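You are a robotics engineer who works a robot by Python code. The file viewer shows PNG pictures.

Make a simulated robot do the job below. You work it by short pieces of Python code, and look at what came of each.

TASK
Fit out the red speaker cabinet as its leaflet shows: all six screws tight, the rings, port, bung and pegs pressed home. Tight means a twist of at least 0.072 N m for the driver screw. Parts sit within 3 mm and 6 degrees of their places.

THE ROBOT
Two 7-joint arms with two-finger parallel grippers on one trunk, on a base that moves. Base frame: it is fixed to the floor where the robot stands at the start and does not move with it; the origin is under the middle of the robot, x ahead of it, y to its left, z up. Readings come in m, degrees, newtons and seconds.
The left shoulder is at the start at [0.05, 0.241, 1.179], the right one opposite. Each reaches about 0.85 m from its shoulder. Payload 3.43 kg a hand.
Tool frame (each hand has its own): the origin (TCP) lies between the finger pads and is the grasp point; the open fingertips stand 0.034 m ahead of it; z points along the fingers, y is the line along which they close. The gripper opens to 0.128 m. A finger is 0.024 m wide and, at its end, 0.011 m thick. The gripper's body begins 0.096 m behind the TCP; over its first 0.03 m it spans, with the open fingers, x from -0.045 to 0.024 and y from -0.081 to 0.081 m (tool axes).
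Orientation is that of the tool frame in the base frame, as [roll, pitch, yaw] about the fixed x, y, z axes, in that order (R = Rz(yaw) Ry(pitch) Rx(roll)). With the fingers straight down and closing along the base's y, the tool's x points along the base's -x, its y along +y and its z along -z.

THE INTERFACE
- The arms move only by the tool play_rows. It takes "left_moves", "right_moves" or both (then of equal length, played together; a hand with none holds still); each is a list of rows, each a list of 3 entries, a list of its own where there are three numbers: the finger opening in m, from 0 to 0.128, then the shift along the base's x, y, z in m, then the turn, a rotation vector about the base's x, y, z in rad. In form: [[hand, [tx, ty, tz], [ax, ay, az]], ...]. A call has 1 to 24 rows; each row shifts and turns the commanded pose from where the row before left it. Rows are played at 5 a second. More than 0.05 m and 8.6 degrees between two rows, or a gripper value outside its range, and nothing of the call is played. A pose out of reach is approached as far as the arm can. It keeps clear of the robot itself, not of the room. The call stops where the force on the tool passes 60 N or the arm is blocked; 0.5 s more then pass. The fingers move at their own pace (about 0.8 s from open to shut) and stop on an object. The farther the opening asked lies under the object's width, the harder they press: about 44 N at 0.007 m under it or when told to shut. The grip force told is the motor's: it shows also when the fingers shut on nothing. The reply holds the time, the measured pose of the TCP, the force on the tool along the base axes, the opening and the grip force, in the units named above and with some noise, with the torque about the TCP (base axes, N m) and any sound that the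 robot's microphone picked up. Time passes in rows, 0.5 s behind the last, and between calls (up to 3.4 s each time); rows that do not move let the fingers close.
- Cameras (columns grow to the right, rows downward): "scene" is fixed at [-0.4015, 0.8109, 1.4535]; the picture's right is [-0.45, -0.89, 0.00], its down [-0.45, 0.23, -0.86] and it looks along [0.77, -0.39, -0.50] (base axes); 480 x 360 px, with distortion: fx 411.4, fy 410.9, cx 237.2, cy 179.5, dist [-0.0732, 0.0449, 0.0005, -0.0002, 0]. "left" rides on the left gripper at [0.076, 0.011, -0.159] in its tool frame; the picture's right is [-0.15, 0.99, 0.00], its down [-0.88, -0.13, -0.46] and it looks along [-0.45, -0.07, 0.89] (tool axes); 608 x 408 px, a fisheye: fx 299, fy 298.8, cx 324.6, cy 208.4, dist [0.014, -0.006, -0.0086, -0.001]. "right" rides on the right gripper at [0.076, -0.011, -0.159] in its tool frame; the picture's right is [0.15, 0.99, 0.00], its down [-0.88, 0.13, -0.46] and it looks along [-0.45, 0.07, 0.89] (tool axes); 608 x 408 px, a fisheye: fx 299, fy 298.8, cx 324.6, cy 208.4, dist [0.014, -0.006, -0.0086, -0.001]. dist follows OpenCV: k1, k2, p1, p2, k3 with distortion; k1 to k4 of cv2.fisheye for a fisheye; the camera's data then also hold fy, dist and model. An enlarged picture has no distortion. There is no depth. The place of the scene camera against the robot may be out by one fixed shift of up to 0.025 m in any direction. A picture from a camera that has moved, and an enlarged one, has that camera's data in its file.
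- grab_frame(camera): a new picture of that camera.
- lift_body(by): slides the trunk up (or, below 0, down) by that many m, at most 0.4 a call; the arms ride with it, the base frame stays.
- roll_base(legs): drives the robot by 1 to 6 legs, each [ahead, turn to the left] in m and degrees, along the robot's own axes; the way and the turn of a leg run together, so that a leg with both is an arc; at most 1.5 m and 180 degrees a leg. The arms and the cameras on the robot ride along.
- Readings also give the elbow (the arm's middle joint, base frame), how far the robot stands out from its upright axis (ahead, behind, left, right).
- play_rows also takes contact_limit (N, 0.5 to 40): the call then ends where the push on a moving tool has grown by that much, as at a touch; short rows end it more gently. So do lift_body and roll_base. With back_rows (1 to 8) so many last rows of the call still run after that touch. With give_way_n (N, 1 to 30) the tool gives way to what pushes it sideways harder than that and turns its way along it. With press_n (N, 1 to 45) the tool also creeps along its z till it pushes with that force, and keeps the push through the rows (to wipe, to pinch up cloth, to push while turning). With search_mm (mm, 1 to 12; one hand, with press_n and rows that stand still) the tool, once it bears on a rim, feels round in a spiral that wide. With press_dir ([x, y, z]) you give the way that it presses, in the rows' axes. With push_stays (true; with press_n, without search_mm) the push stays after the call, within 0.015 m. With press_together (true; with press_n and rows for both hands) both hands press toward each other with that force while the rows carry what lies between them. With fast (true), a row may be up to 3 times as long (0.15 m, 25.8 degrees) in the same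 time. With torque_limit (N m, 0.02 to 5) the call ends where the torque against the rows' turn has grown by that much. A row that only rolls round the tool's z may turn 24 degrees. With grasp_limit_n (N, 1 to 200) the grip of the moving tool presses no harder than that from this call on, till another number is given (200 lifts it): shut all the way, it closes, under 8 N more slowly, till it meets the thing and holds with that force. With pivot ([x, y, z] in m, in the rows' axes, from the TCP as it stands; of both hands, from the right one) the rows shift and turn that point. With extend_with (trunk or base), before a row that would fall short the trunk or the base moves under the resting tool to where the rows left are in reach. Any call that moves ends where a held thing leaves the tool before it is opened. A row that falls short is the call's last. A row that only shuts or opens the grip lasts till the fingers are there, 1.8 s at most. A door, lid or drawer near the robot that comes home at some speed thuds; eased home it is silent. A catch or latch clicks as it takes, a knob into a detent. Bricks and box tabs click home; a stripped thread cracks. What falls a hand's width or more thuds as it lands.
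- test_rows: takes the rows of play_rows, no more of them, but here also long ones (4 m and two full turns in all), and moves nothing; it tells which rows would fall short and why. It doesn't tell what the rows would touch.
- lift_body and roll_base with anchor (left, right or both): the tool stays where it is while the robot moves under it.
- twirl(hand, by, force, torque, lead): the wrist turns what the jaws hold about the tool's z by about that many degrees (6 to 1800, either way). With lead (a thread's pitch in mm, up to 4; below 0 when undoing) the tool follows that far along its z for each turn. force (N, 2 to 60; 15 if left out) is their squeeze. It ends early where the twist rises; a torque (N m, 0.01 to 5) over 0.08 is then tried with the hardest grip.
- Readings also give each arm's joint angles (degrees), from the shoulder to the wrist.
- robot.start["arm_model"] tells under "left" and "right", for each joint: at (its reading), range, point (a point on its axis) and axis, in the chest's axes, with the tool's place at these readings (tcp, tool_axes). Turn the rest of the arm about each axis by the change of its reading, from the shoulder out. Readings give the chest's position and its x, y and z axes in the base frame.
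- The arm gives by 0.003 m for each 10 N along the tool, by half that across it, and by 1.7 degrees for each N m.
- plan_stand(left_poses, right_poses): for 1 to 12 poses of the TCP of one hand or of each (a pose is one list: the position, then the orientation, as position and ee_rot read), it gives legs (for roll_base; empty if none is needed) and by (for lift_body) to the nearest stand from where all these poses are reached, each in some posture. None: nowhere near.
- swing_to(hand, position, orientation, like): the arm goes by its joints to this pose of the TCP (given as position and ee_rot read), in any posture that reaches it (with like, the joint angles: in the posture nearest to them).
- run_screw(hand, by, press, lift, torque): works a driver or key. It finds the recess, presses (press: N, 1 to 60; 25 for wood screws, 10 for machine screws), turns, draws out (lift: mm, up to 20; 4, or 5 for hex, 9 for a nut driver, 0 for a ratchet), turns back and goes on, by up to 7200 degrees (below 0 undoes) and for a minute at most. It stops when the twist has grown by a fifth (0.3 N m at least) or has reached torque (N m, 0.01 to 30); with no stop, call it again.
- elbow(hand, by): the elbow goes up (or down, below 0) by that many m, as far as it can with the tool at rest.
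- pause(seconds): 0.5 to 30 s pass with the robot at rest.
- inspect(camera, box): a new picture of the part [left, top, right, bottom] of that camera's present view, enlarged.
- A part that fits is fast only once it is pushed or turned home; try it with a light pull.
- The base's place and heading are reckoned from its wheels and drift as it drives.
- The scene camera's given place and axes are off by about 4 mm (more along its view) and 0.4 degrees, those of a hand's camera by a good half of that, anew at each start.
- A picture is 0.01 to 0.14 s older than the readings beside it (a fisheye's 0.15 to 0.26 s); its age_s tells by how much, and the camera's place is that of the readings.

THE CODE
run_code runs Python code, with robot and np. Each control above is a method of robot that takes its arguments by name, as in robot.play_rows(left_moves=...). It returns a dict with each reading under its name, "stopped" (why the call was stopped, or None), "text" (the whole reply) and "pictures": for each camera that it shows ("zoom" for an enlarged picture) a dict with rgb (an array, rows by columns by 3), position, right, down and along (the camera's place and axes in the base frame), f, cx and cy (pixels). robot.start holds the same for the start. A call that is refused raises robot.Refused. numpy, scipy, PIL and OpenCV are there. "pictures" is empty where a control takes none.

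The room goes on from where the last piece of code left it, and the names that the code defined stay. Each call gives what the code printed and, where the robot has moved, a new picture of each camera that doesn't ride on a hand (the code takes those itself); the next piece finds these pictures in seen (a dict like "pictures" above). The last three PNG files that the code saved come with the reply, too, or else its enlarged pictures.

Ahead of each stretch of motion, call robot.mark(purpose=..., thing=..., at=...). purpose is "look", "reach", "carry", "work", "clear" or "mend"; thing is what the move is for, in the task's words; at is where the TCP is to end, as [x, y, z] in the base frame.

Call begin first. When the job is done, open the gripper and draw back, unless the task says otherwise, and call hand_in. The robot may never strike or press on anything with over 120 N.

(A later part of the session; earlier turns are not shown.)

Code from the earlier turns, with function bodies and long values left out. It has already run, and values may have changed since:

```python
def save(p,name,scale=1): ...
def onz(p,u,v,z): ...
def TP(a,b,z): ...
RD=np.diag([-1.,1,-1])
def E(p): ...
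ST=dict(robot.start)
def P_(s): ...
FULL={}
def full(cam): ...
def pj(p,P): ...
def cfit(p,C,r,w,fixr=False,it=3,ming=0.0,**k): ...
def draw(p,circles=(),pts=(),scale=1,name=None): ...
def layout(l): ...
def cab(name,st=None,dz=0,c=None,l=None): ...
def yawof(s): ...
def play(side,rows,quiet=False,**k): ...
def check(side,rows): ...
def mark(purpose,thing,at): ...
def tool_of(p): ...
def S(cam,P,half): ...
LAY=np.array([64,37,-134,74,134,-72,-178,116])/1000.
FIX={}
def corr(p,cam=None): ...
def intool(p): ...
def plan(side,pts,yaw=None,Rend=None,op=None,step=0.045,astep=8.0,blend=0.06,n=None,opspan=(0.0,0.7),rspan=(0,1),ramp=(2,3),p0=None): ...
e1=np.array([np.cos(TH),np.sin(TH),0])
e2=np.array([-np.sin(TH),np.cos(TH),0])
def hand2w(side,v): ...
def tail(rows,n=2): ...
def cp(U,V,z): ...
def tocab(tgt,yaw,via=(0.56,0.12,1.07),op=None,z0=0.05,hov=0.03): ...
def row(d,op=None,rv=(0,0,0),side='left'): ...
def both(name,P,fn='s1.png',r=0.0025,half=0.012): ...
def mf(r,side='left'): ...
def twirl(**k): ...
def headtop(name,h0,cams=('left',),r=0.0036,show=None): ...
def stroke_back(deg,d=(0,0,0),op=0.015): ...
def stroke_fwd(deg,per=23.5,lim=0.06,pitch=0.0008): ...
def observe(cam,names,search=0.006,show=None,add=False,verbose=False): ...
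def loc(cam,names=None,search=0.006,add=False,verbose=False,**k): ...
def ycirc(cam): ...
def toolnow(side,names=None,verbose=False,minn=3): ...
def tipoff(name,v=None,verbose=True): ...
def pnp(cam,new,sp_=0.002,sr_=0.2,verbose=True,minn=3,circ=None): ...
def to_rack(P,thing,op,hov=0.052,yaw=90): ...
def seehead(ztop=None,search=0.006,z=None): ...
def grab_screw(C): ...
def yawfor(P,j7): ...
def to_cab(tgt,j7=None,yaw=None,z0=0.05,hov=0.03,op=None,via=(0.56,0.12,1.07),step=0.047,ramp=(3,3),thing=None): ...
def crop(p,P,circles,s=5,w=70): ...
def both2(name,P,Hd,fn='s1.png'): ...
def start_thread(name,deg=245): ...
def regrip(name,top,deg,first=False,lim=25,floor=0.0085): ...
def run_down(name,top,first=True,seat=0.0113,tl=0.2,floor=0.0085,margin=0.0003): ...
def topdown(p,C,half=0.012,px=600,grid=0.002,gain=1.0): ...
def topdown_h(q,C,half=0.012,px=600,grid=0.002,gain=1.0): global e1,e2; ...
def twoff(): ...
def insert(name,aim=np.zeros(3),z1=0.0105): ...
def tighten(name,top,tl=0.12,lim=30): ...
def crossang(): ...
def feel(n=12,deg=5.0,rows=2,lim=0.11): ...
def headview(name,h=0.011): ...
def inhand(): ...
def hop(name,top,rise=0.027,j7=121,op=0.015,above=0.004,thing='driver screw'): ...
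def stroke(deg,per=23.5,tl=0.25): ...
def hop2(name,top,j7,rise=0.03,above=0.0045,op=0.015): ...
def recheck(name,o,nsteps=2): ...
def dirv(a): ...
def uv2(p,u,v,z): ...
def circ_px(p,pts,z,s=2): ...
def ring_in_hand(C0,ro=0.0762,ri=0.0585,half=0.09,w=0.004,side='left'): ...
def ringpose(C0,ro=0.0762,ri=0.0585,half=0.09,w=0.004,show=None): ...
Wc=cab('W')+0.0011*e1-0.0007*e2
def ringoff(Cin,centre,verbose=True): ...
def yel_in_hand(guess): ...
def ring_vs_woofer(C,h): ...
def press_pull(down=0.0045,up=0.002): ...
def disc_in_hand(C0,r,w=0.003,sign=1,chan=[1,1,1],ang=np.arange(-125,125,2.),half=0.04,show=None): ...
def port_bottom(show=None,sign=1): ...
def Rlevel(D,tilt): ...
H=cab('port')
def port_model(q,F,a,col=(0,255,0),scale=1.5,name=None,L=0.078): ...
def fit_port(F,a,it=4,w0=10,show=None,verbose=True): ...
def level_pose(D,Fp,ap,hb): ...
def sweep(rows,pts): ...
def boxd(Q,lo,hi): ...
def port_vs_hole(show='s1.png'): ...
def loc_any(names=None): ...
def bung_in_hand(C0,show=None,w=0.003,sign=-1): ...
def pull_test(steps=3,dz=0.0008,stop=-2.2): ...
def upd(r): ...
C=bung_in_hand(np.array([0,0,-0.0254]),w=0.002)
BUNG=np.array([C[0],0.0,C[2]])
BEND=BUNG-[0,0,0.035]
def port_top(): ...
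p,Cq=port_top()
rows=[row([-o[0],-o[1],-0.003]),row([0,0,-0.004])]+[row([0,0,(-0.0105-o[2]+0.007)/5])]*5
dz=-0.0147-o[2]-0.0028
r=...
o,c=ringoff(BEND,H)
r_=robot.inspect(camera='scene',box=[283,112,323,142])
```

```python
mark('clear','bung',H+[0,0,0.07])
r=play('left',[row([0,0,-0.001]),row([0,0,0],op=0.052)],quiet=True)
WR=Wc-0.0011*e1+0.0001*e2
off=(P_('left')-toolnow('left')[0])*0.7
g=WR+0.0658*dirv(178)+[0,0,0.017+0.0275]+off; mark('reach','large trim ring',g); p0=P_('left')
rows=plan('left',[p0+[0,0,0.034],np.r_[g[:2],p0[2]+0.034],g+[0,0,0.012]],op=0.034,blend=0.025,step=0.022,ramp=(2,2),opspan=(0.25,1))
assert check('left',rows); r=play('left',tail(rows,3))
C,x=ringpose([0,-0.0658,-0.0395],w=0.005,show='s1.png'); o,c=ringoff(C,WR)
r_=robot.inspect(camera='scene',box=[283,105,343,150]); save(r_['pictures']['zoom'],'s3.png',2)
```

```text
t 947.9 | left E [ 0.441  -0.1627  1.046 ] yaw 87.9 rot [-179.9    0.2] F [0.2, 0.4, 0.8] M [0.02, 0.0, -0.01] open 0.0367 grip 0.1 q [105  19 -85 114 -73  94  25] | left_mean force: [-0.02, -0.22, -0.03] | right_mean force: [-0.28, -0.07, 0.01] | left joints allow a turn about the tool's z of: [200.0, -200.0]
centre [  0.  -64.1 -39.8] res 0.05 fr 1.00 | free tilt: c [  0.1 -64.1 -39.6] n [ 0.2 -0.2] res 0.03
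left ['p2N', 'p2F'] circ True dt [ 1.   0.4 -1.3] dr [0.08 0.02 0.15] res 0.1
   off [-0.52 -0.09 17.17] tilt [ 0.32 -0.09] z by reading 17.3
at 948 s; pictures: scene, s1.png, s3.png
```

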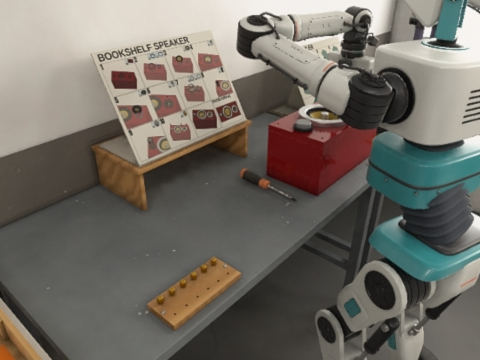

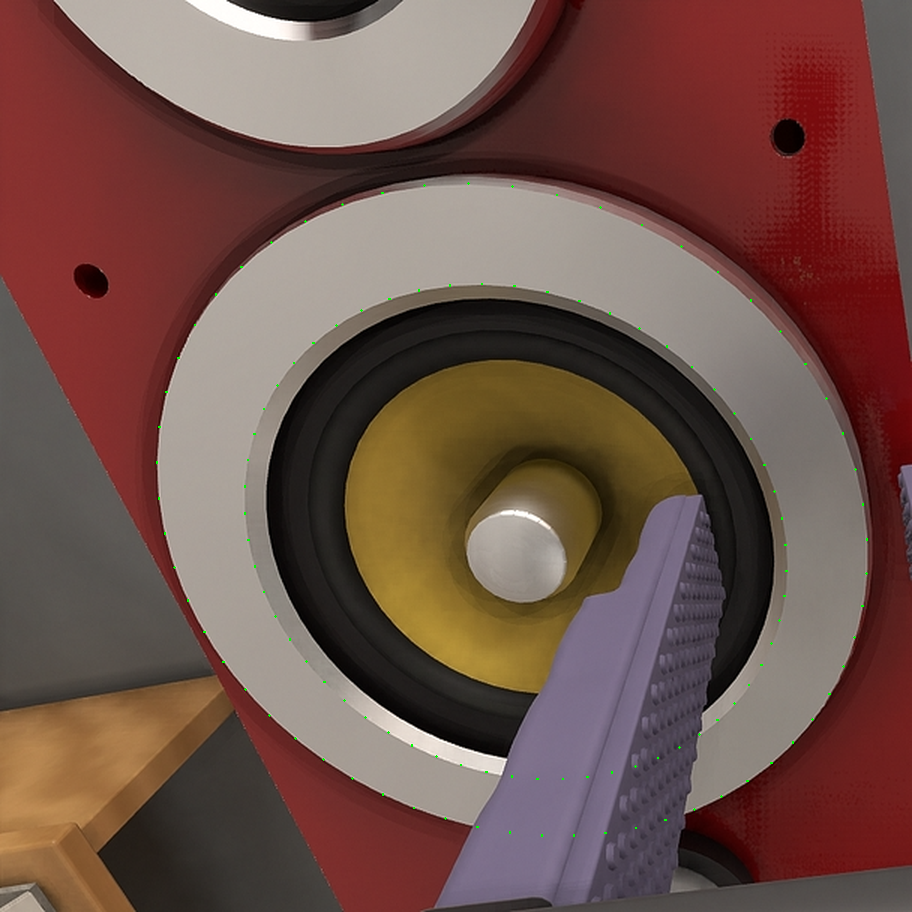

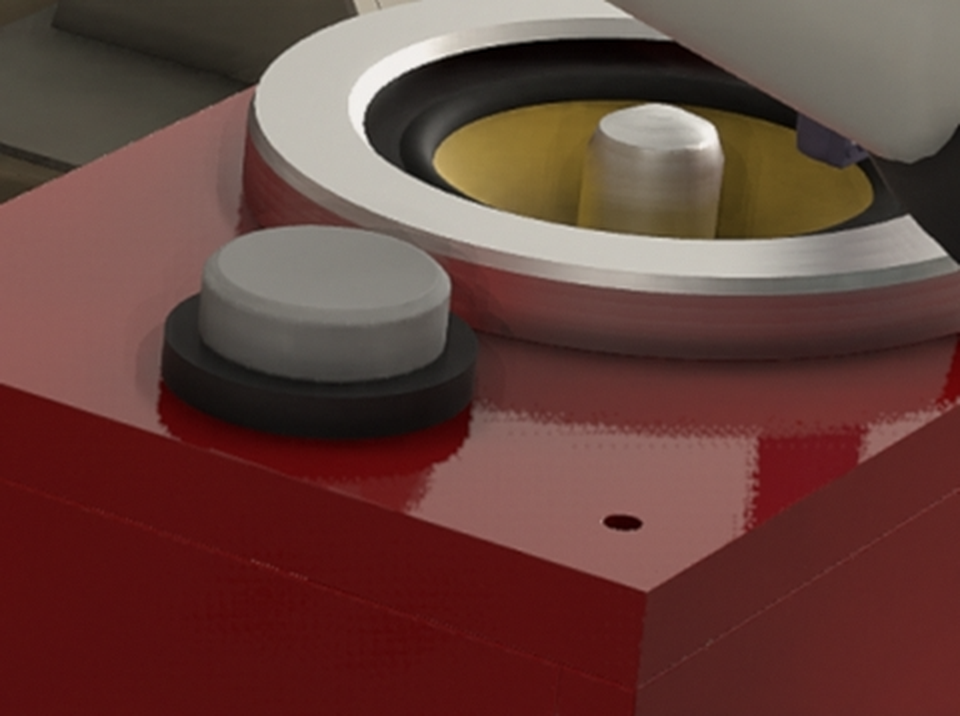

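```python
d=hand2w('left',C-np.array([0,-0.0659,-0.0277]))
r=play('left',tail([row([d[0],d[1],d[2]*0.5]),row([0,0,d[2]*0.3]),row([0,0,d[2]*0.2])],3),quiet=True)
C,x=ringpose([0,-0.0659,-0.0277],w=0.003)
assert C[2]<-0.0262
d=hand2w('left',[0,(C[1]+0.0659)*0.7,0])
mark('work','large trim ring',P_('left'))
r=play('left',([row(d)] if abs(C[1]+0.0659)>0.0007 else [])+tail([row([0,0,0],op=0.012)],3),grasp_limit_n=15)
def light_pull(first=0.0008,dz=0.0005,n=7,stop=-2.4):
    for i in range(n):
        r=play('left',tail([row([0,0,first if i==0 else dz])],3),quiet=True); F=mf(r); print('  pull',F,r.get('heard') or '')
        if r.get('heard'): return False
        if F[2]<stop: return True
    return False
print(light_pull(stop=-2.8))
C,x=ringpose(C,w=0.003); o,c=ringoff(C,WR)
r_=robot.inspect(camera='scene',box=[283,105,343,150]); save(r_['pictures']['zoom'],'s3.png',2)
```

```text
centre [ -1.  -67.  -28.2] res 0.08 fr 1.00 | free tilt: c [ -0.9 -67.  -27.9] n [ 0.3 -0.2] res 0.03
t 951.9 | left E [ 0.4375 -0.1614  1.0344] yaw 88.0 rot [-179.8    0.2] F [-0.1, 0.3, 0.2] M [0.02, 0.02, -0.03] open 0.0228 grip 12.6 q [104  19 -86 115 -74  93  25] | left_mean force: [-0.18, -0.01, -0.17] | right_mean force: [-0.08, -0.07, -0.09] | left joints allow a turn about the tool's z of: [200.0, -200.0]
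  pull [-0.13 -0.31 -0.03] 
   ** heard pop at 954.3
  pull [-0.07 -0.27 -1.21] pop
False
centre [ -0.5 -65.9 -27.9] res 0.08 fr 0.99 | free tilt: c [ -0.3 -65.9 -27.7] n [ 0.3 -0.1] res 0.04
left ['p2N', 'p2F'] circ True dt [ 1.6  0.9 -0.6] dr [0.16 0.02 0.13] res 0.2
   off [-0.55 -0.16 18.87] tilt [ 0.4 -0.1] z by reading 19.1
at 954 s; pictures: scene, s3.png
```

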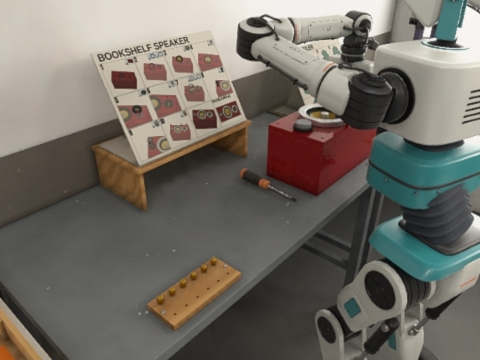

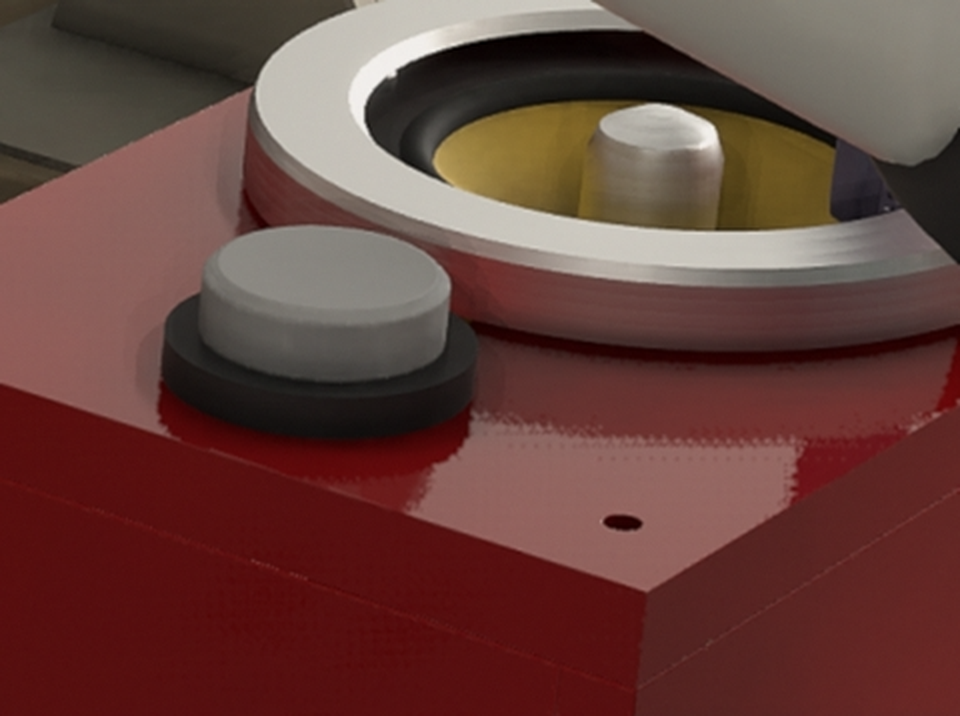

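```python
mark('mend','large trim ring',P_('left')-[0,0,0.002])
r=play('left',[row([0,0,0])]+tail([row([0,0,z]) for z in (0.002,0.004,0.005,0.004,0.002)],3),grasp_limit_n=200); assert not r['stopped']
C,x=ringpose(C,w=0.003); RING=C.copy(); Wm=(Wc+WR)/2; o,c=ringoff(C,Wm); d=ring_vs_woofer(C,o[2])
r_=robot.inspect(camera='scene',box=[283,105,343,150]); save(r_['pictures']['zoom'],'s3.png',2)
```

```text
t 957.0 | left E [ 0.4377 -0.1616  1.0528] yaw 88.1 rot [-179.9   -0.2] F [-1.4, -0.7, -0.6] M [-0.03, 0.09, -0.02] open 0.0223 grip 42.2 q [106  20 -84 115 -72  94  25] | left_mean force: [0.05, -0.07, -1.25] | right_mean force: [0.24, 0.07, 0.11] | left joints allow a turn about the tool's z of: [200.0, -200.0]
centre [ -0.3 -66.  -28. ] res 0.07 fr 1.00 | free tilt: c [ -0.2 -66.  -27.8] n [ 0.3 -0.1] res 0.03
left ['p2N', 'p2F'] circ True dt [ 1.1 -0.7  0.4] dr [0.1  0.07 0.15] res 0.2
   off [-1.25 -0.36 36.22] tilt [ 0.   -0.23] z by reading 36.0
ring - cone [-1.59 -0.16 31.54] res 0.05 1.00
at 957 s; pictures: scene, s3.png
```

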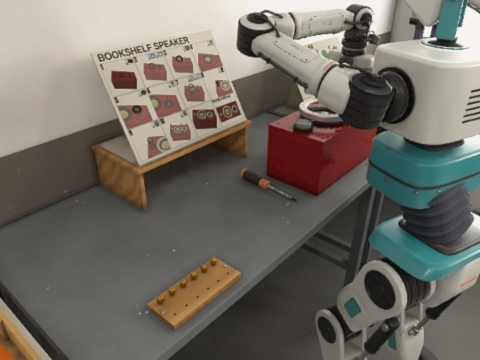

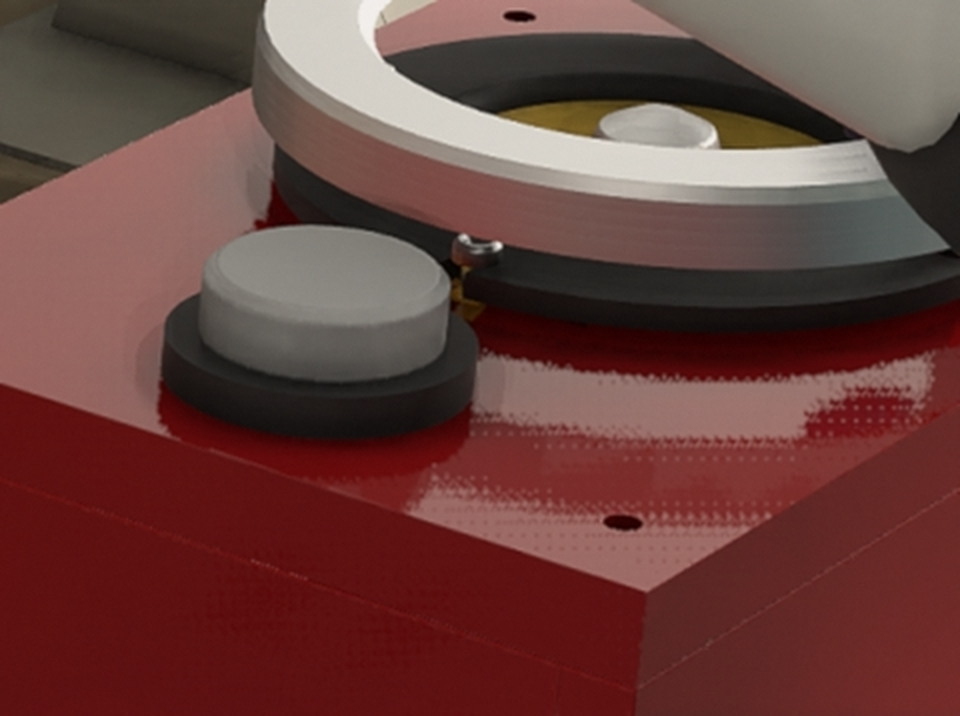

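```python
mark('work','large trim ring',P_('left')-o+[0,0,0.0172])
r=play('left',tail([row([-o[0],-o[1],-0.003]),row([0,0,-0.004]),row([0,0,0.0265-o[2]+0.007])],2),quiet=True)
o,c=ringoff(RING,Wm); assert np.hypot(*o[:2])<0.0012
r=play('left',tail([row([-o[0]*0.6,-o[1]*0.6,(0.0205-o[2])/3])]+[row([0,0,(0.0205-o[2])/3])]*2,2),contact_limit=4); assert not r['stopped']
o,c=ringoff(RING,Wm); dz=0.0172-o[2]-0.003
r=play('left',tail([row([0,0,dz/4])]*4,3))
C,x=ringpose(RING,w=0.002); o,c=ringoff(C,Wm)
r_=robot.inspect(camera='scene',box=[283,105,343,150]); save(r_['pictures']['zoom'],'s3.png',2)
```

```text
left ['p2F'] circ True dt [-0.2  2.2  0. ] dr [0.17 0.06 0.13] res 0.2
   off [ 0.51  0.62 26.12] tilt [ 0.04 -0.27] z by reading 24.4
t 959.3 | left E [ 0.4376 -0.1609  1.0359] yaw 88.1 rot [-180.    -0.2] F [-1.4, -0.8, -1.6] M [-0.03, 0.14, -0.04] open 0.0223 grip 41.5 q [104  20 -86 116 -74  92  25] | left_mean force: [-0.78, -0.01, -1.37] | right_mean force: [-0.32, 0.25, -0.02] | left joints allow a turn about the tool's z of: [200.0, -200.0]
left ['p2N', 'p2F'] circ True dt [1.7 1.8 0.3] dr [ 0.18 -0.05  0.2 ] res 0.1
   off [ 0.35  0.3  20.47] tilt [-0.05 -0.13] z by reading 19.1
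   ** heard snap at 960.8
t 960.8 | left E [ 0.438  -0.1622  1.0344] yaw 88.2 rot [-179.8   -0.1] F [-0.3, 1.0, 6.3] M [0.13, 0.2, 0.02] open 0.0223 grip 41.9 q [104  20 -86 116 -74  92  26] | left_mean force: [-0.73, 0.65, 6.5] | right_mean force: [-0.1, -0.25, 0.11] | left joints allow a turn about the tool's z of: [200.0, -200.0] | heard: snap
centre [ -0.2 -65.9 -28.1] res 0.05 fr 1.00 | free tilt: c [ -0.2 -65.9 -27.9] n [ 0.1 -0.2] res 0.04
left ['p2N', 'p2F'] circ True dt [ 0.5  0.8 -1. ] dr [0.12 0.04 0.07] res 0.1
   off [-1.17 -0.   17.02] tilt [ 0.18 -0.21] z by reading 17.4
at 961 s; pictures: scene, s3.png
```

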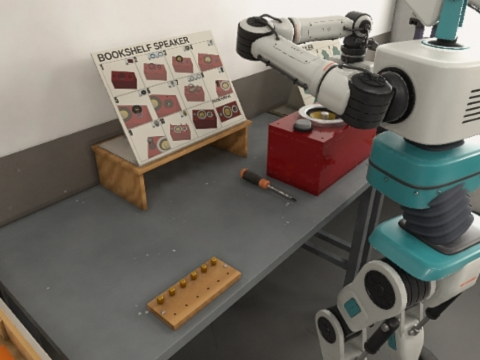

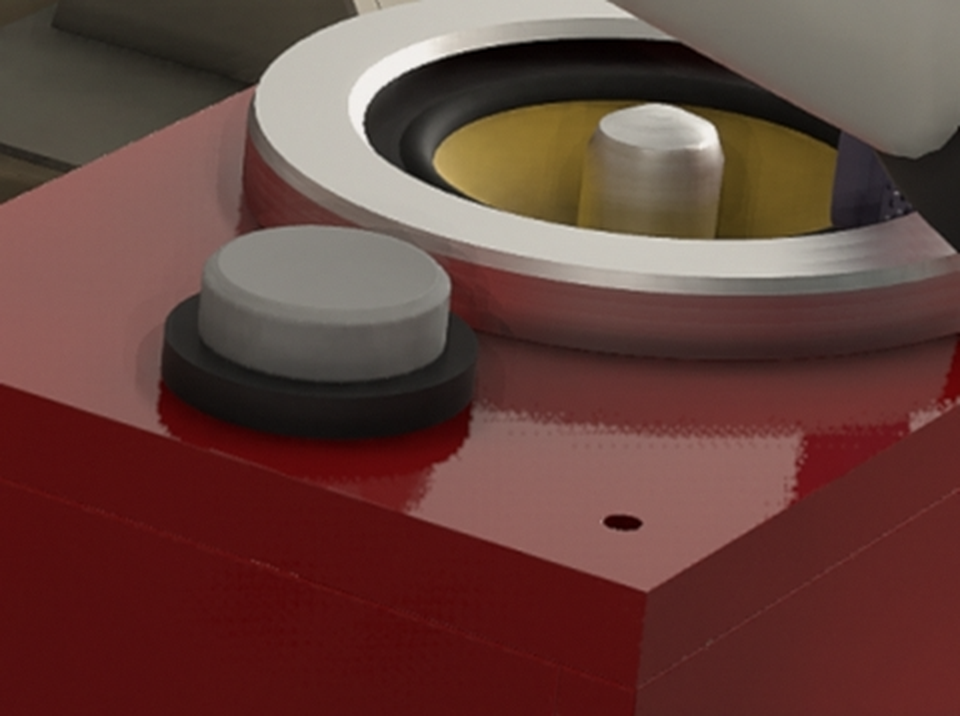

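```python
print(light_pull(first=0.0028,dz=0.0008,stop=-4.0))
C,x=ringpose(RING,w=0.002); o,c=ringoff(C,Wm)
r_=robot.inspect(camera='scene',box=[283,105,343,150]); save(r_['pictures']['zoom'],'s3.png',2)
```

```text
pull [-2.08  1.33  0.32] 
  pull [-2.29  1.28 -0.52] 
  pull [-2.38  1.04 -2.29] 
  pull [-3.48 -0.68 -4.35] 
True
centre [ -0.2 -65.9 -28.1] res 0.05 fr 1.00 | free tilt: c [ -0.2 -65.9 -27.9] n [ 0.1 -0.2] res 0.04
left ['p2N', 'p2F'] circ True dt [ 0.6  0.9 -1.1] dr [0.12 0.04 0.07] res 0.1
   off [-1.17  0.01 17.04] tilt [ 0.16 -0.19] z by reading 17.5
at 964 s; pictures: scene, s3.png
```

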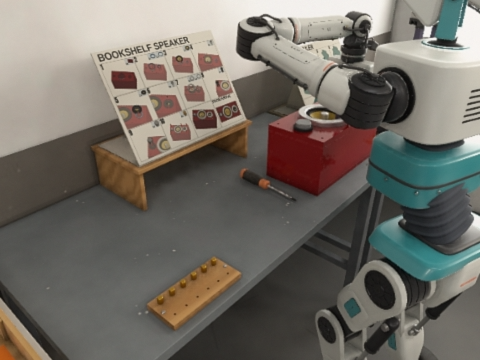

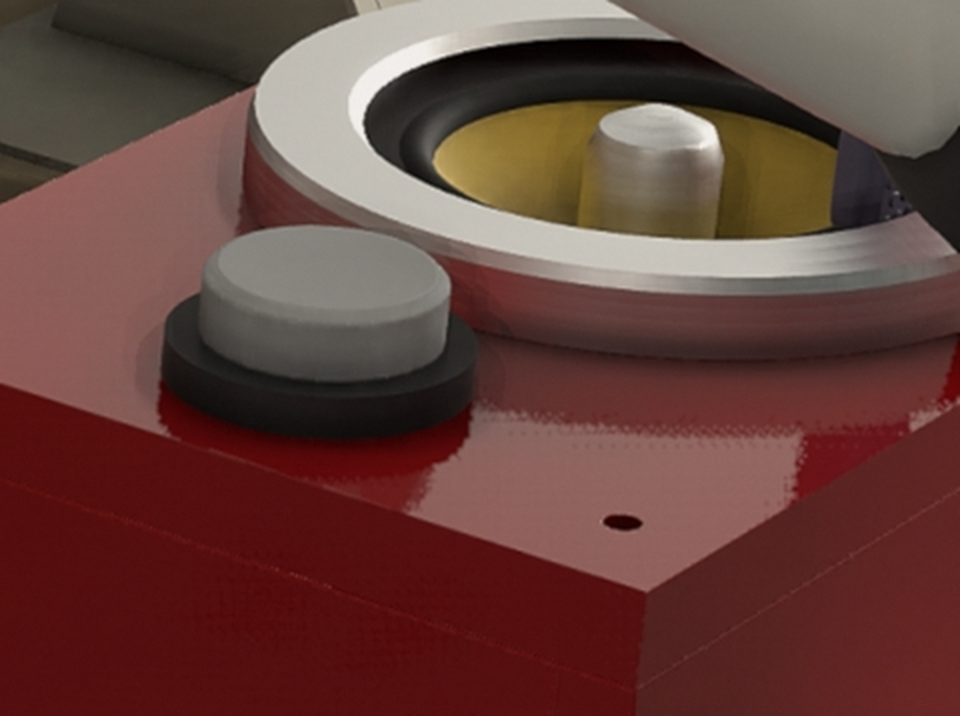

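```python
mark('clear','large trim ring',P_('left')+[0,0,0.04])
play('left',[row([0,0,-0.0018]),row([0,0,0],op=0.030)],quiet=True)
PEG=[TP(0.421,0.4055+0.0298*k,0.851) for k in range(6)]
to_rack(PEG[0],'peg',0.028,hov=0.048)
FIX.pop('left',None); p=S('left',PEG[0]-[0,0,0.006],0.02); draw(p,[(PEG[0],0.0055)],scale=1.5,name='s1.png')
r_=robot.inspect(camera='scene',box=[188,245,228,275]); save(r_['pictures']['zoom'],'s2.png',2)
```

```text
t 969.4 | left E [0.4193 0.4067 0.9001] yaw 89.7 rot [179.9  -0.1] F [-0.3, 0.2, 0.6] M [-0.04, 0.03, -0.01] open 0.0284 grip 0.2 q [ 90 140 -98 124 -95  83 -85] | left_mean force: [-0.17, -0.15, -0.23] | right_mean force: [0.13, 0.15, -0.05] | left joints allow a turn about the tool's z of: [80.0, -260.0]
at 969 s; pictures: scene, s1.png, s2.png
```

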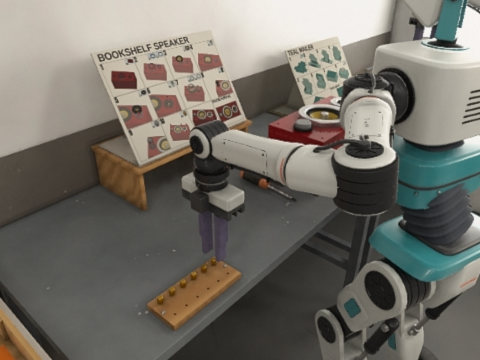

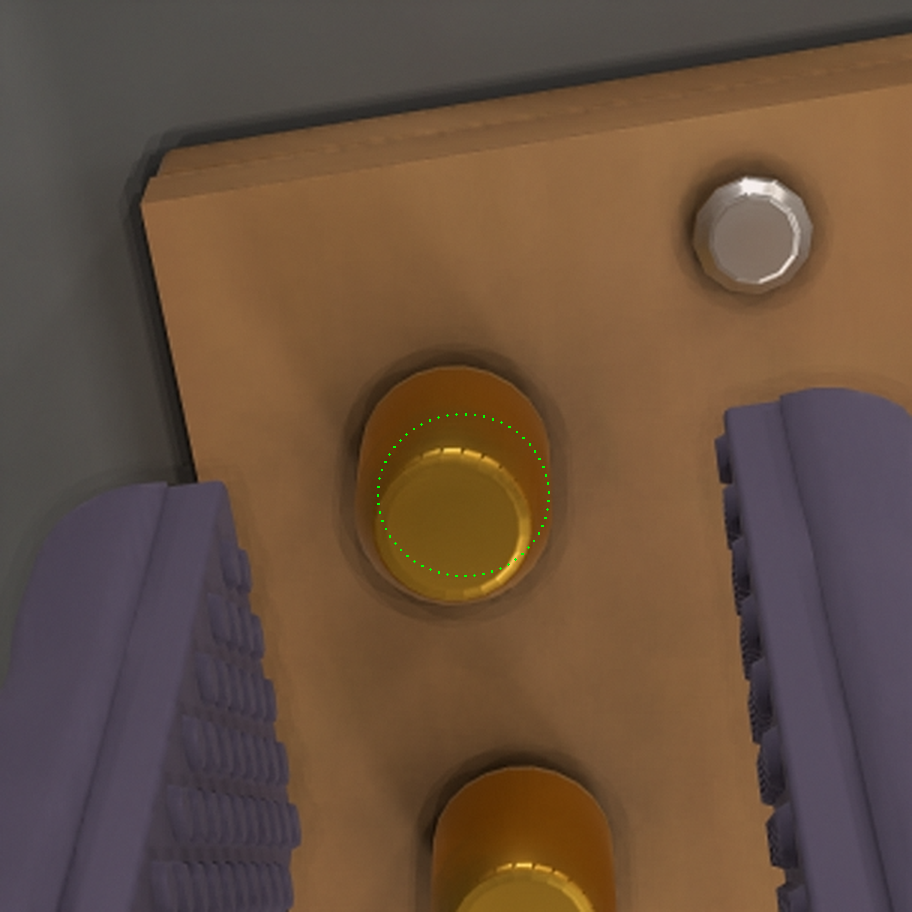

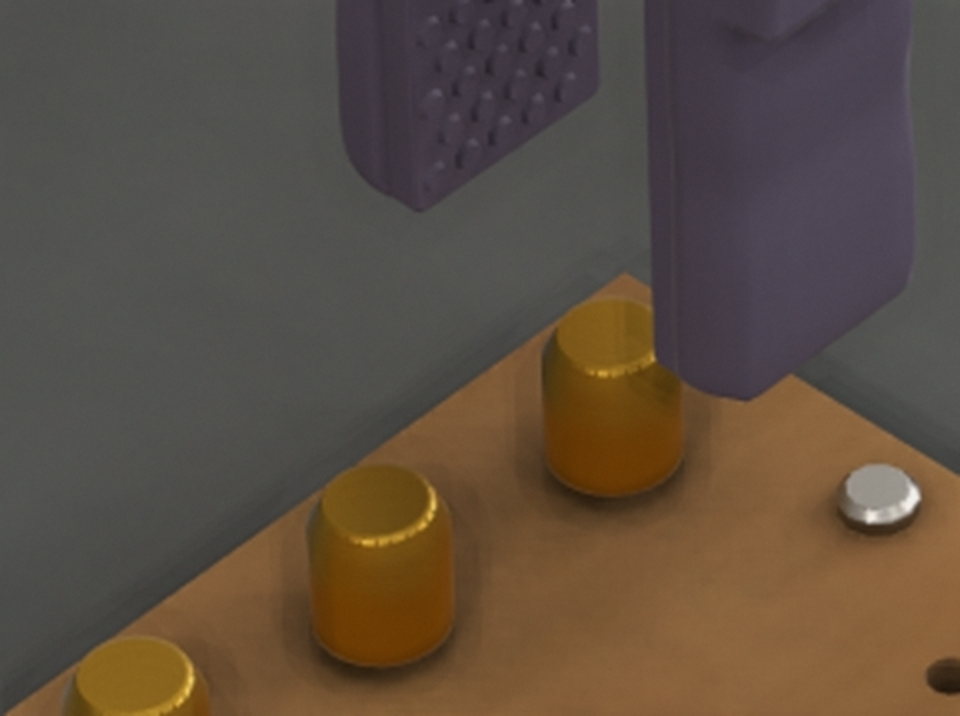

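```python
Cf,rf=circ_px(p,[(365,425),(400,381),(455,366),(510,383),(543,425)],0.834,s=1.5); azp=np.degrees(np.arctan2(*(p['position']-Cf)[1::-1]))
Cf,rf,res,fr,_=cfit(p,Cf,rf,0.0006,ang=azp+np.arange(-75,75,3.)); print('foot',E(Cf),rf,res,fr)
for z in (0.847,0.848,0.849,0.850,0.851):
    Ct_,rt_=circ_px(p,[(375,525),(453,449),(531,525),(453,601)],z,s=1.5); print(z,np.round(E(Ct_-Cf)*1000,2),round(rt_*1000,2))
tp,tR=tool_of(p); print(E(tp),RD@tR.T@(Cf-tp))
```

```text
foot [0.4223 0.4086 0.834 ] 0.006536265431534987 0.011735820235322068 1.0
0.847 [ 0.    0.29 13.  ] 5.22
0.848 [-0.07 -0.07 14.  ] 5.2
0.849 [-0.15 -0.44 15.  ] 5.17
0.85 [-0.22 -0.8  16.  ] 5.15
0.851 [-0.29 -1.17 17.  ] 5.12
[0.419  0.408  0.9014] [ 0.0007 -0.0034 -0.0674]
at 969 s; pictures: none, as the robot has not moved
```

```python
def peg_foot(z,guess=(0,0),w=0.003,show=None,verbose=True):
    """foot of the peg's body in the hand's frame, at the given depth"""
    v=np.array([guess[0],guess[1],z]); q=intool(S('left',P_('left')+hand2w('left',v+[0,0,0.005]),0.014)); az=np.degrees(np.arctan2(*(q['position']-v)[1::-1]))
    # first find the gold body by colour
    I=np.asarray(q['rgb']).astype(float); gold=(I[...,2]<0.33*I[...,0])&(I[...,1]>0.4*I[...,0])&(I[...,0]>60)
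    from scipy.ndimage import label,binary_opening
    L,n=label(binary_opening(gold,iterations=3)); u0,v0=pj(q,v+[0,0,0.007]); best=None
    for k in range(1,n+1):
        ys,xs=np.nonzero(L==k)
        if len(ys)>4000:
            dd=np.hypot(xs.mean()-u0,ys.mean()-v0)
            if best is None or dd<best[0]: best=(dd,xs.mean(),ys.mean())
    if best is not None and w>0.0015: v=np.r_[onz(q,best[1],best[2],z+0.0065)[:2],z]
    C,r_,res,fr,Q=cfit(q,v,0.00653,min(w,0.0012),ang=az+np.arange(-66,67,3.),chan=[1,0.3,-1.6],sign=-1,fixr=True)
    C2,r2,res2,fr2,Q=cfit(q,C,0.00653,0.0005,ang=az+np.arange(-70,71,2.),chan=[1,0.3,-1.6],sign=-1)
    if verbose: print('foot',np.round(C*1000,2),'res %.2f fr %.2f'%(res,fr),'free r %.2f'%(r2*1000))
    if show: draw(q,[(C,0.00653),(C+[0,0,0.014],0.0052)],name=show)
    return C,fr,q
def rack_z():
    tp,tR=tool_of(corr(full('left'),'left')); return 0.834-(tp[2]+P_('left')[2])/2
v=RD@tR.T@(Cf-tp); v[2]=0.834-(tp[2]+P_('left')[2])/2
d=hand2w('left',v-np.array([0,0,-0.0375]))
r=play('left',tail([row([d[0],d[1],d[2]*0.25]),row([0,0,d[2]*0.35]),row([0,0,d[2]*0.27]),row([0,0,d[2]*0.13])],3),quiet=True)
zf=rack_z(); C,fr,q=peg_foot(zf,show='s1.png')
```

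```text
foot [ -0.08   2.04 -36.95] res 0.02 fr 1.00 free r 6.54
at 971 s; pictures: scene, s1.png
```

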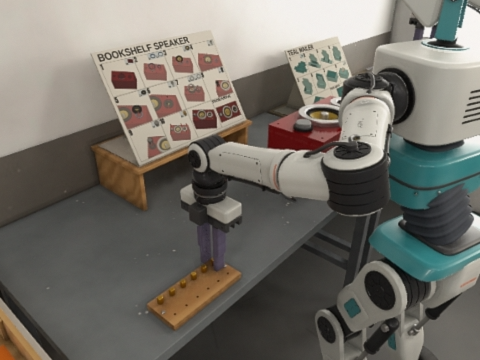

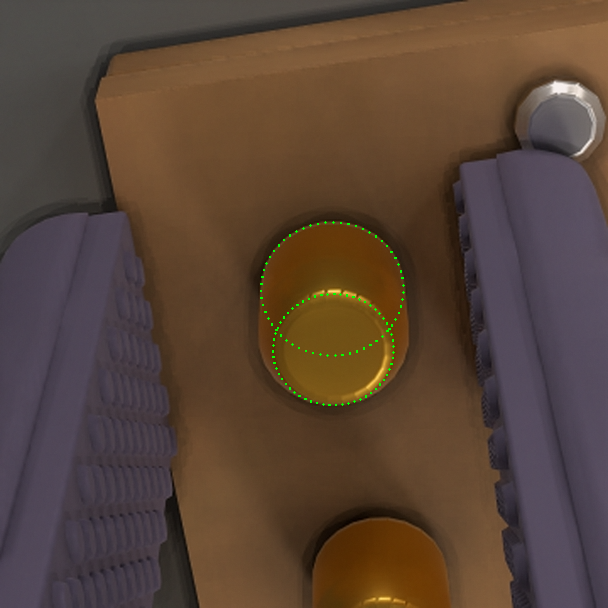

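```python
def grab_peg(C):
    d=hand2w('left',[C[0]*0.8,C[1]*0.8,0]); d[2]=(C[2]+0.0378)*0.8
    r=play('left',([row(d)] if np.abs(d).max()>0.0005 else [])+[row([0,0,0],op=0.004)]*2,grasp_limit_n=25,quiet=True)
    print('opening',ST['left_opening'],ST['left_grip_force'],ST['left_ft_force']); assert 0.0105<ST['left_opening']<0.0135
    return rack_z()
zf=grab_peg(C); name='p3F'; print(zf)
mark('carry','peg',cab(name,dz=0.038))
r=play('left',tail([row([0,0,z]) for z in (0.002,0.004,0.006,0.007,0.007)],1),contact_limit=8); assert not r['stopped']
C,fr,q=peg_foot(zf,w=0.001,show='s1.png')
r_=robot.inspect(camera='scene',box=[193,240,233,270]); save(r_['pictures']['zoom'],'s2.png',2)
```

```text
opening 0.0117 18.8 [-0.8, 0.2, 0.5]
-0.037227634356692074
t 974.5 | left E [0.4234 0.4068 0.8967] yaw 89.6 rot [-180.    0.] F [0.2, 0.3, 0.2] M [0.01, 0.01, 0.01] open 0.0115 grip 25.5 q [ 90 139 -99 124 -95  82 -85] | left joints allow a turn about the tool's z of: [80.0, -260.0]
foot [  0.05  -0.25 -37.23] res 0.03 fr 0.84 free r 6.37
at 975 s; pictures: scene, s1.png, s2.png
```

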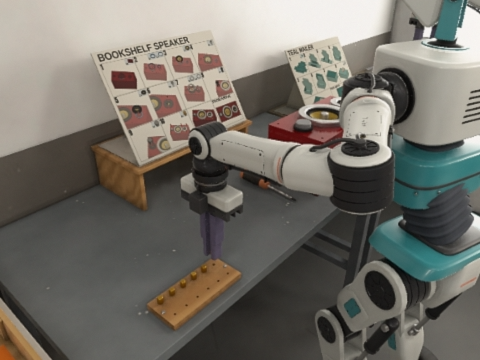

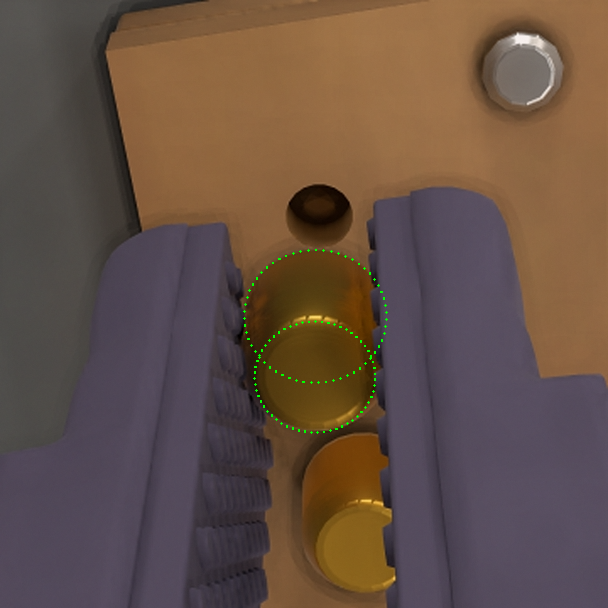

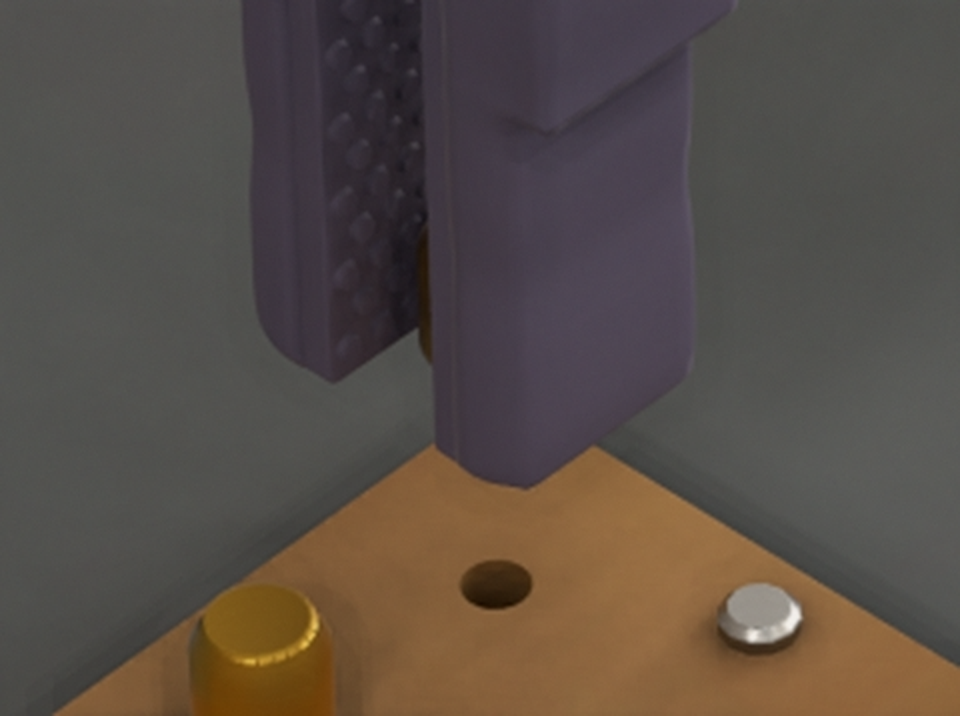

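```python
Pf=P_('left')+hand2w('left',[0,0,-0.0372])
q=S('scene',Pf,0.03)
draw(q,[(Pf,0.0065)],[Pf+[0,0,-0.008]],name='s1.png')
print(q['rgb'].shape)
q=S('left',Pf,0.03); save(q,'s2.png')
```

```text
(358, 480, 3)
at 975 s; pictures: s1.png, s2.png
```

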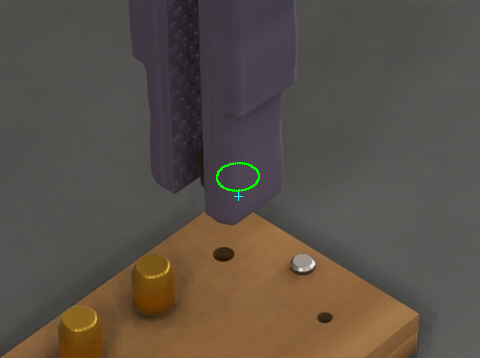

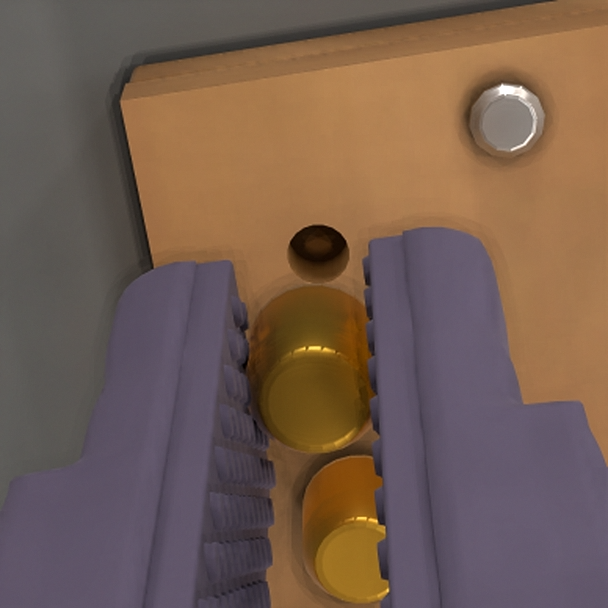

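```python
name='p3F'
tgt=cab(name,dz=0.0372+0.026)
mark('carry','gold peg',cab(name,dz=0.0372))
p0=P_('left'); y0=yawof('left')
rows=plan('left',[p0+[0,0,0.04],TP(0.5,E(p0)[1]-0.06,1.01),TP(0.56,0.12,1.085),tgt+[0,0,0.035],tgt],yaw=(90-y0,),blend=0.08,ramp=(3,3),step=0.047,rspan=(0.07,0.95))
print(len(rows),check('left',rows), y0)
pp=p0+np.cumsum([r_[1] for r_ in rows],0)
print(np.round([E(x) for x in pp],3))
```

```text
22 True 89.55318116904903
[[ 0.423  0.407  0.91 ]
 [ 0.43   0.402  0.934]
 [ 0.451  0.385  0.962]
 [ 0.478  0.361  0.989]
 [ 0.499  0.329  1.011]
 [ 0.514  0.29   1.028]
 [ 0.526  0.249  1.042]
 [ 0.537  0.207  1.056]
 [ 0.547  0.165  1.069]
 [ 0.555  0.122  1.078]
 [ 0.561  0.078  1.084]
 [ 0.564  0.033  1.085]
 [ 0.566 -0.012  1.086]
 [ 0.568 -0.057  1.086]
 [ 0.57  -0.102  1.086]
 [ 0.571 -0.148  1.086]
 [ 0.573 -0.193  1.086]
 [ 0.575 -0.238  1.087]
 [ 0.577 -0.283  1.086]
 [ 0.579 -0.321  1.08 ]
 [ 0.58  -0.34   1.065]
 [ 0.58  -0.34   1.052]]
at 975 s; pictures: scene
```

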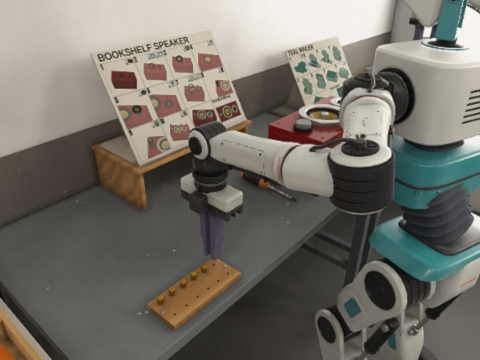

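```python
r=play('left',tail(rows,2)); print(r['stopped'])
zf=-0.0372
Cp,fr,q=peg_foot(zf,w=0.001,show='s1.png')
o,c=ringoff(Cp,cab(name))
save(FULL['left'],'s2.png',1.5)
```

```text
t 979.4 | left E [ 0.5801 -0.3394  1.0523] yaw 90.0 rot [179.8   0.2] F [-0.6, 0.3, -0.2] M [-0.02, -0.03, -0.02] open 0.0114 grip 25.6 q [102 -14 -89  41 -81  98 -13] | left_mean force: [0.2, -0.03, -0.45] | right_mean force: [-0.18, 0.12, 0.01] | left joints allow a turn about the tool's z of: [160.0, -180.0]
None
foot [ -0.1   -0.21 -37.2 ] res 0.06 fr 0.87 free r 6.20
left ['p2N', 'p3N', 'p3F'] circ False dt [-0.1  0.7  0.1] dr [0.04 0.04 0.02] res 0.1
   off [ 1.59  2.46 25.45] tilt [0.42 0.12] z by reading 26.2
at 979 s; pictures: scene, s1.png, s2.png
```

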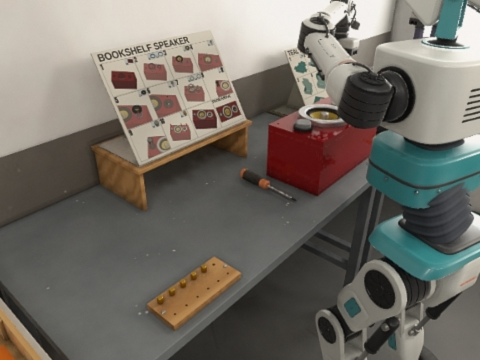

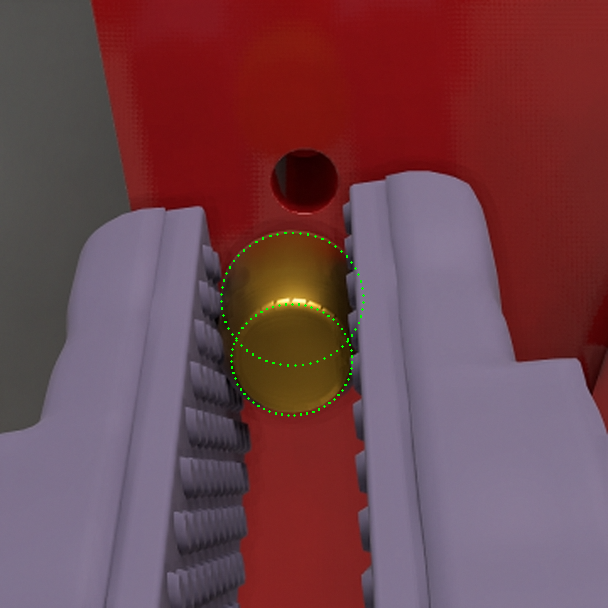

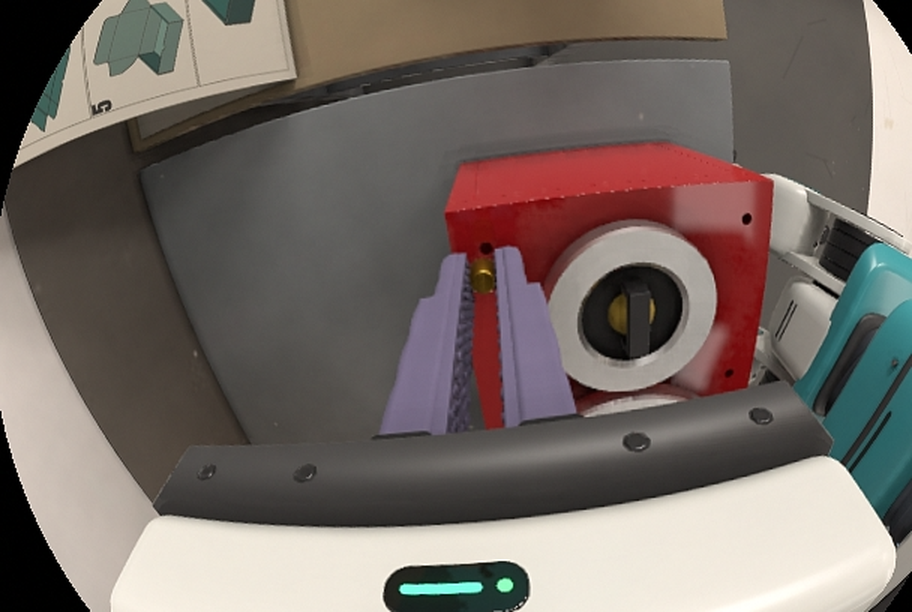

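```python
print(loc('right',verbose=True))
q=S('right',c+[0,0,-0.008],0.025)
draw(q,[(c,0.0065),(cab(name),0.00335)],[c+[0,0,-0.008],c+[0,0,-0.012]],name='s1.png')
save(q,'s2.png')
```

```text
p2N [ 0.1 -2.8] r 3.28 res 0.04 fr 1.00 sc 88 [123.  28.  28.] True
p2F [ 0.4 -2.7] r 3.35 res 0.03 fr 1.00 sc 94 [129.  51.  48.] True
p3N [-0.  -2.7] r 3.34 res 0.02 fr 1.00 sc 94 [132.  31.  30.] True
p3F [ 0.4 -2.8] r 3.35 res 0.04 fr 1.00 sc 87 [122.  47.  45.] True
right ['p2N', 'p2F', 'p3N', 'p3F'] circ False dt [ 0.2  2.4 -0.3] dr [0.04 0.15 0.09] res 0.3
['p2N', 'p2F', 'p3N', 'p3F']
at 979 s; pictures: s1.png, s2.png
```

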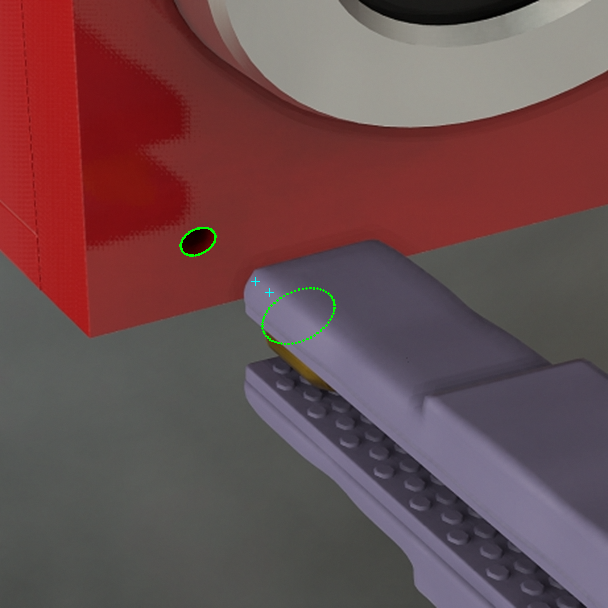

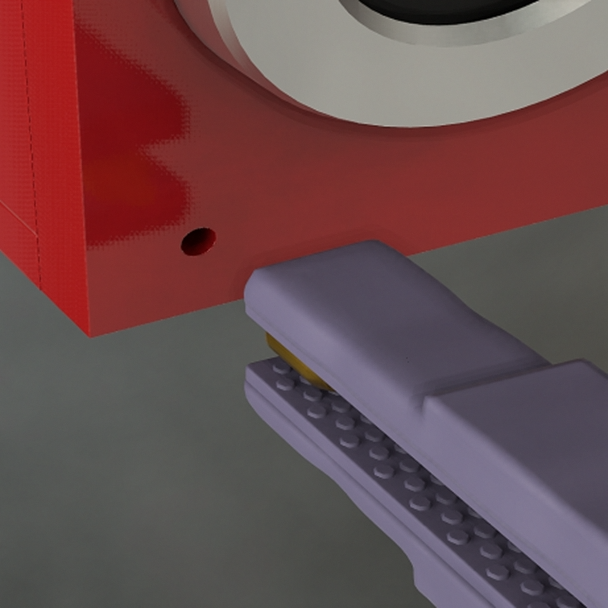

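```python
print(layout(LAY))
```

```text
{'wN': (np.float64(-0.06400694867638466), 0), 'wF': (np.float64(0.06400694867638466), 0), 'wL': (0, np.float64(0.06400694867638466)), 'wR': (0, np.float64(-0.06400694867638466)), 'tN': (np.float64(-0.03700319369592682), np.float64(-0.133997122138613)), 'tF': (np.float64(0.03700319369592682), np.float64(-0.133997122138613)), 'p1N': (np.float64(-0.07399640211573782), np.float64(0.13399217617439205)), 'p1F': (np.float64(0.07399640211573782), np.float64(0.13399217617439205)), 'p2N': (np.float64(-0.07399640211573782), np.float64(-0.07200824093297321)), 'p2F': (np.float64(0.07399640211573782), np.float64(-0.07200824093297321)), 'p3N': (np.float64(-0.07399640211573782), np.float64(-0.17800221143288036)), 'p3F': (np.float64(0.07399640211573782), np.float64(-0.17800221143288036)), 'port': (0, np.float64(0.116)), 'W': (0, 0), 'T': (0, np.float64(-0.133997122138613))}
at 979 s; pictures: none, as the robot has not moved
```

```python
ims=[]
for cam in ['left','right']:
    Cc=cab('T'); p=S(cam,Cc,0.062); az=np.degrees(np.arctan2(*(p['position']-Cc)[1::-1]))
    dist=np.hypot(*(p['position']-Cc)[:2]); print(cam,az,dist)
    draw(p,[(Cc,0.05),(Cc,0.055),(Cc,0.06)],name='s1.png' if cam=='left' else 's2.png')
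```

```text
left -40.12004032017053 0.13542640064168096
right -109.38584712520495 0.3075739269762309
at 979 s; pictures: s1.png, s2.png
```

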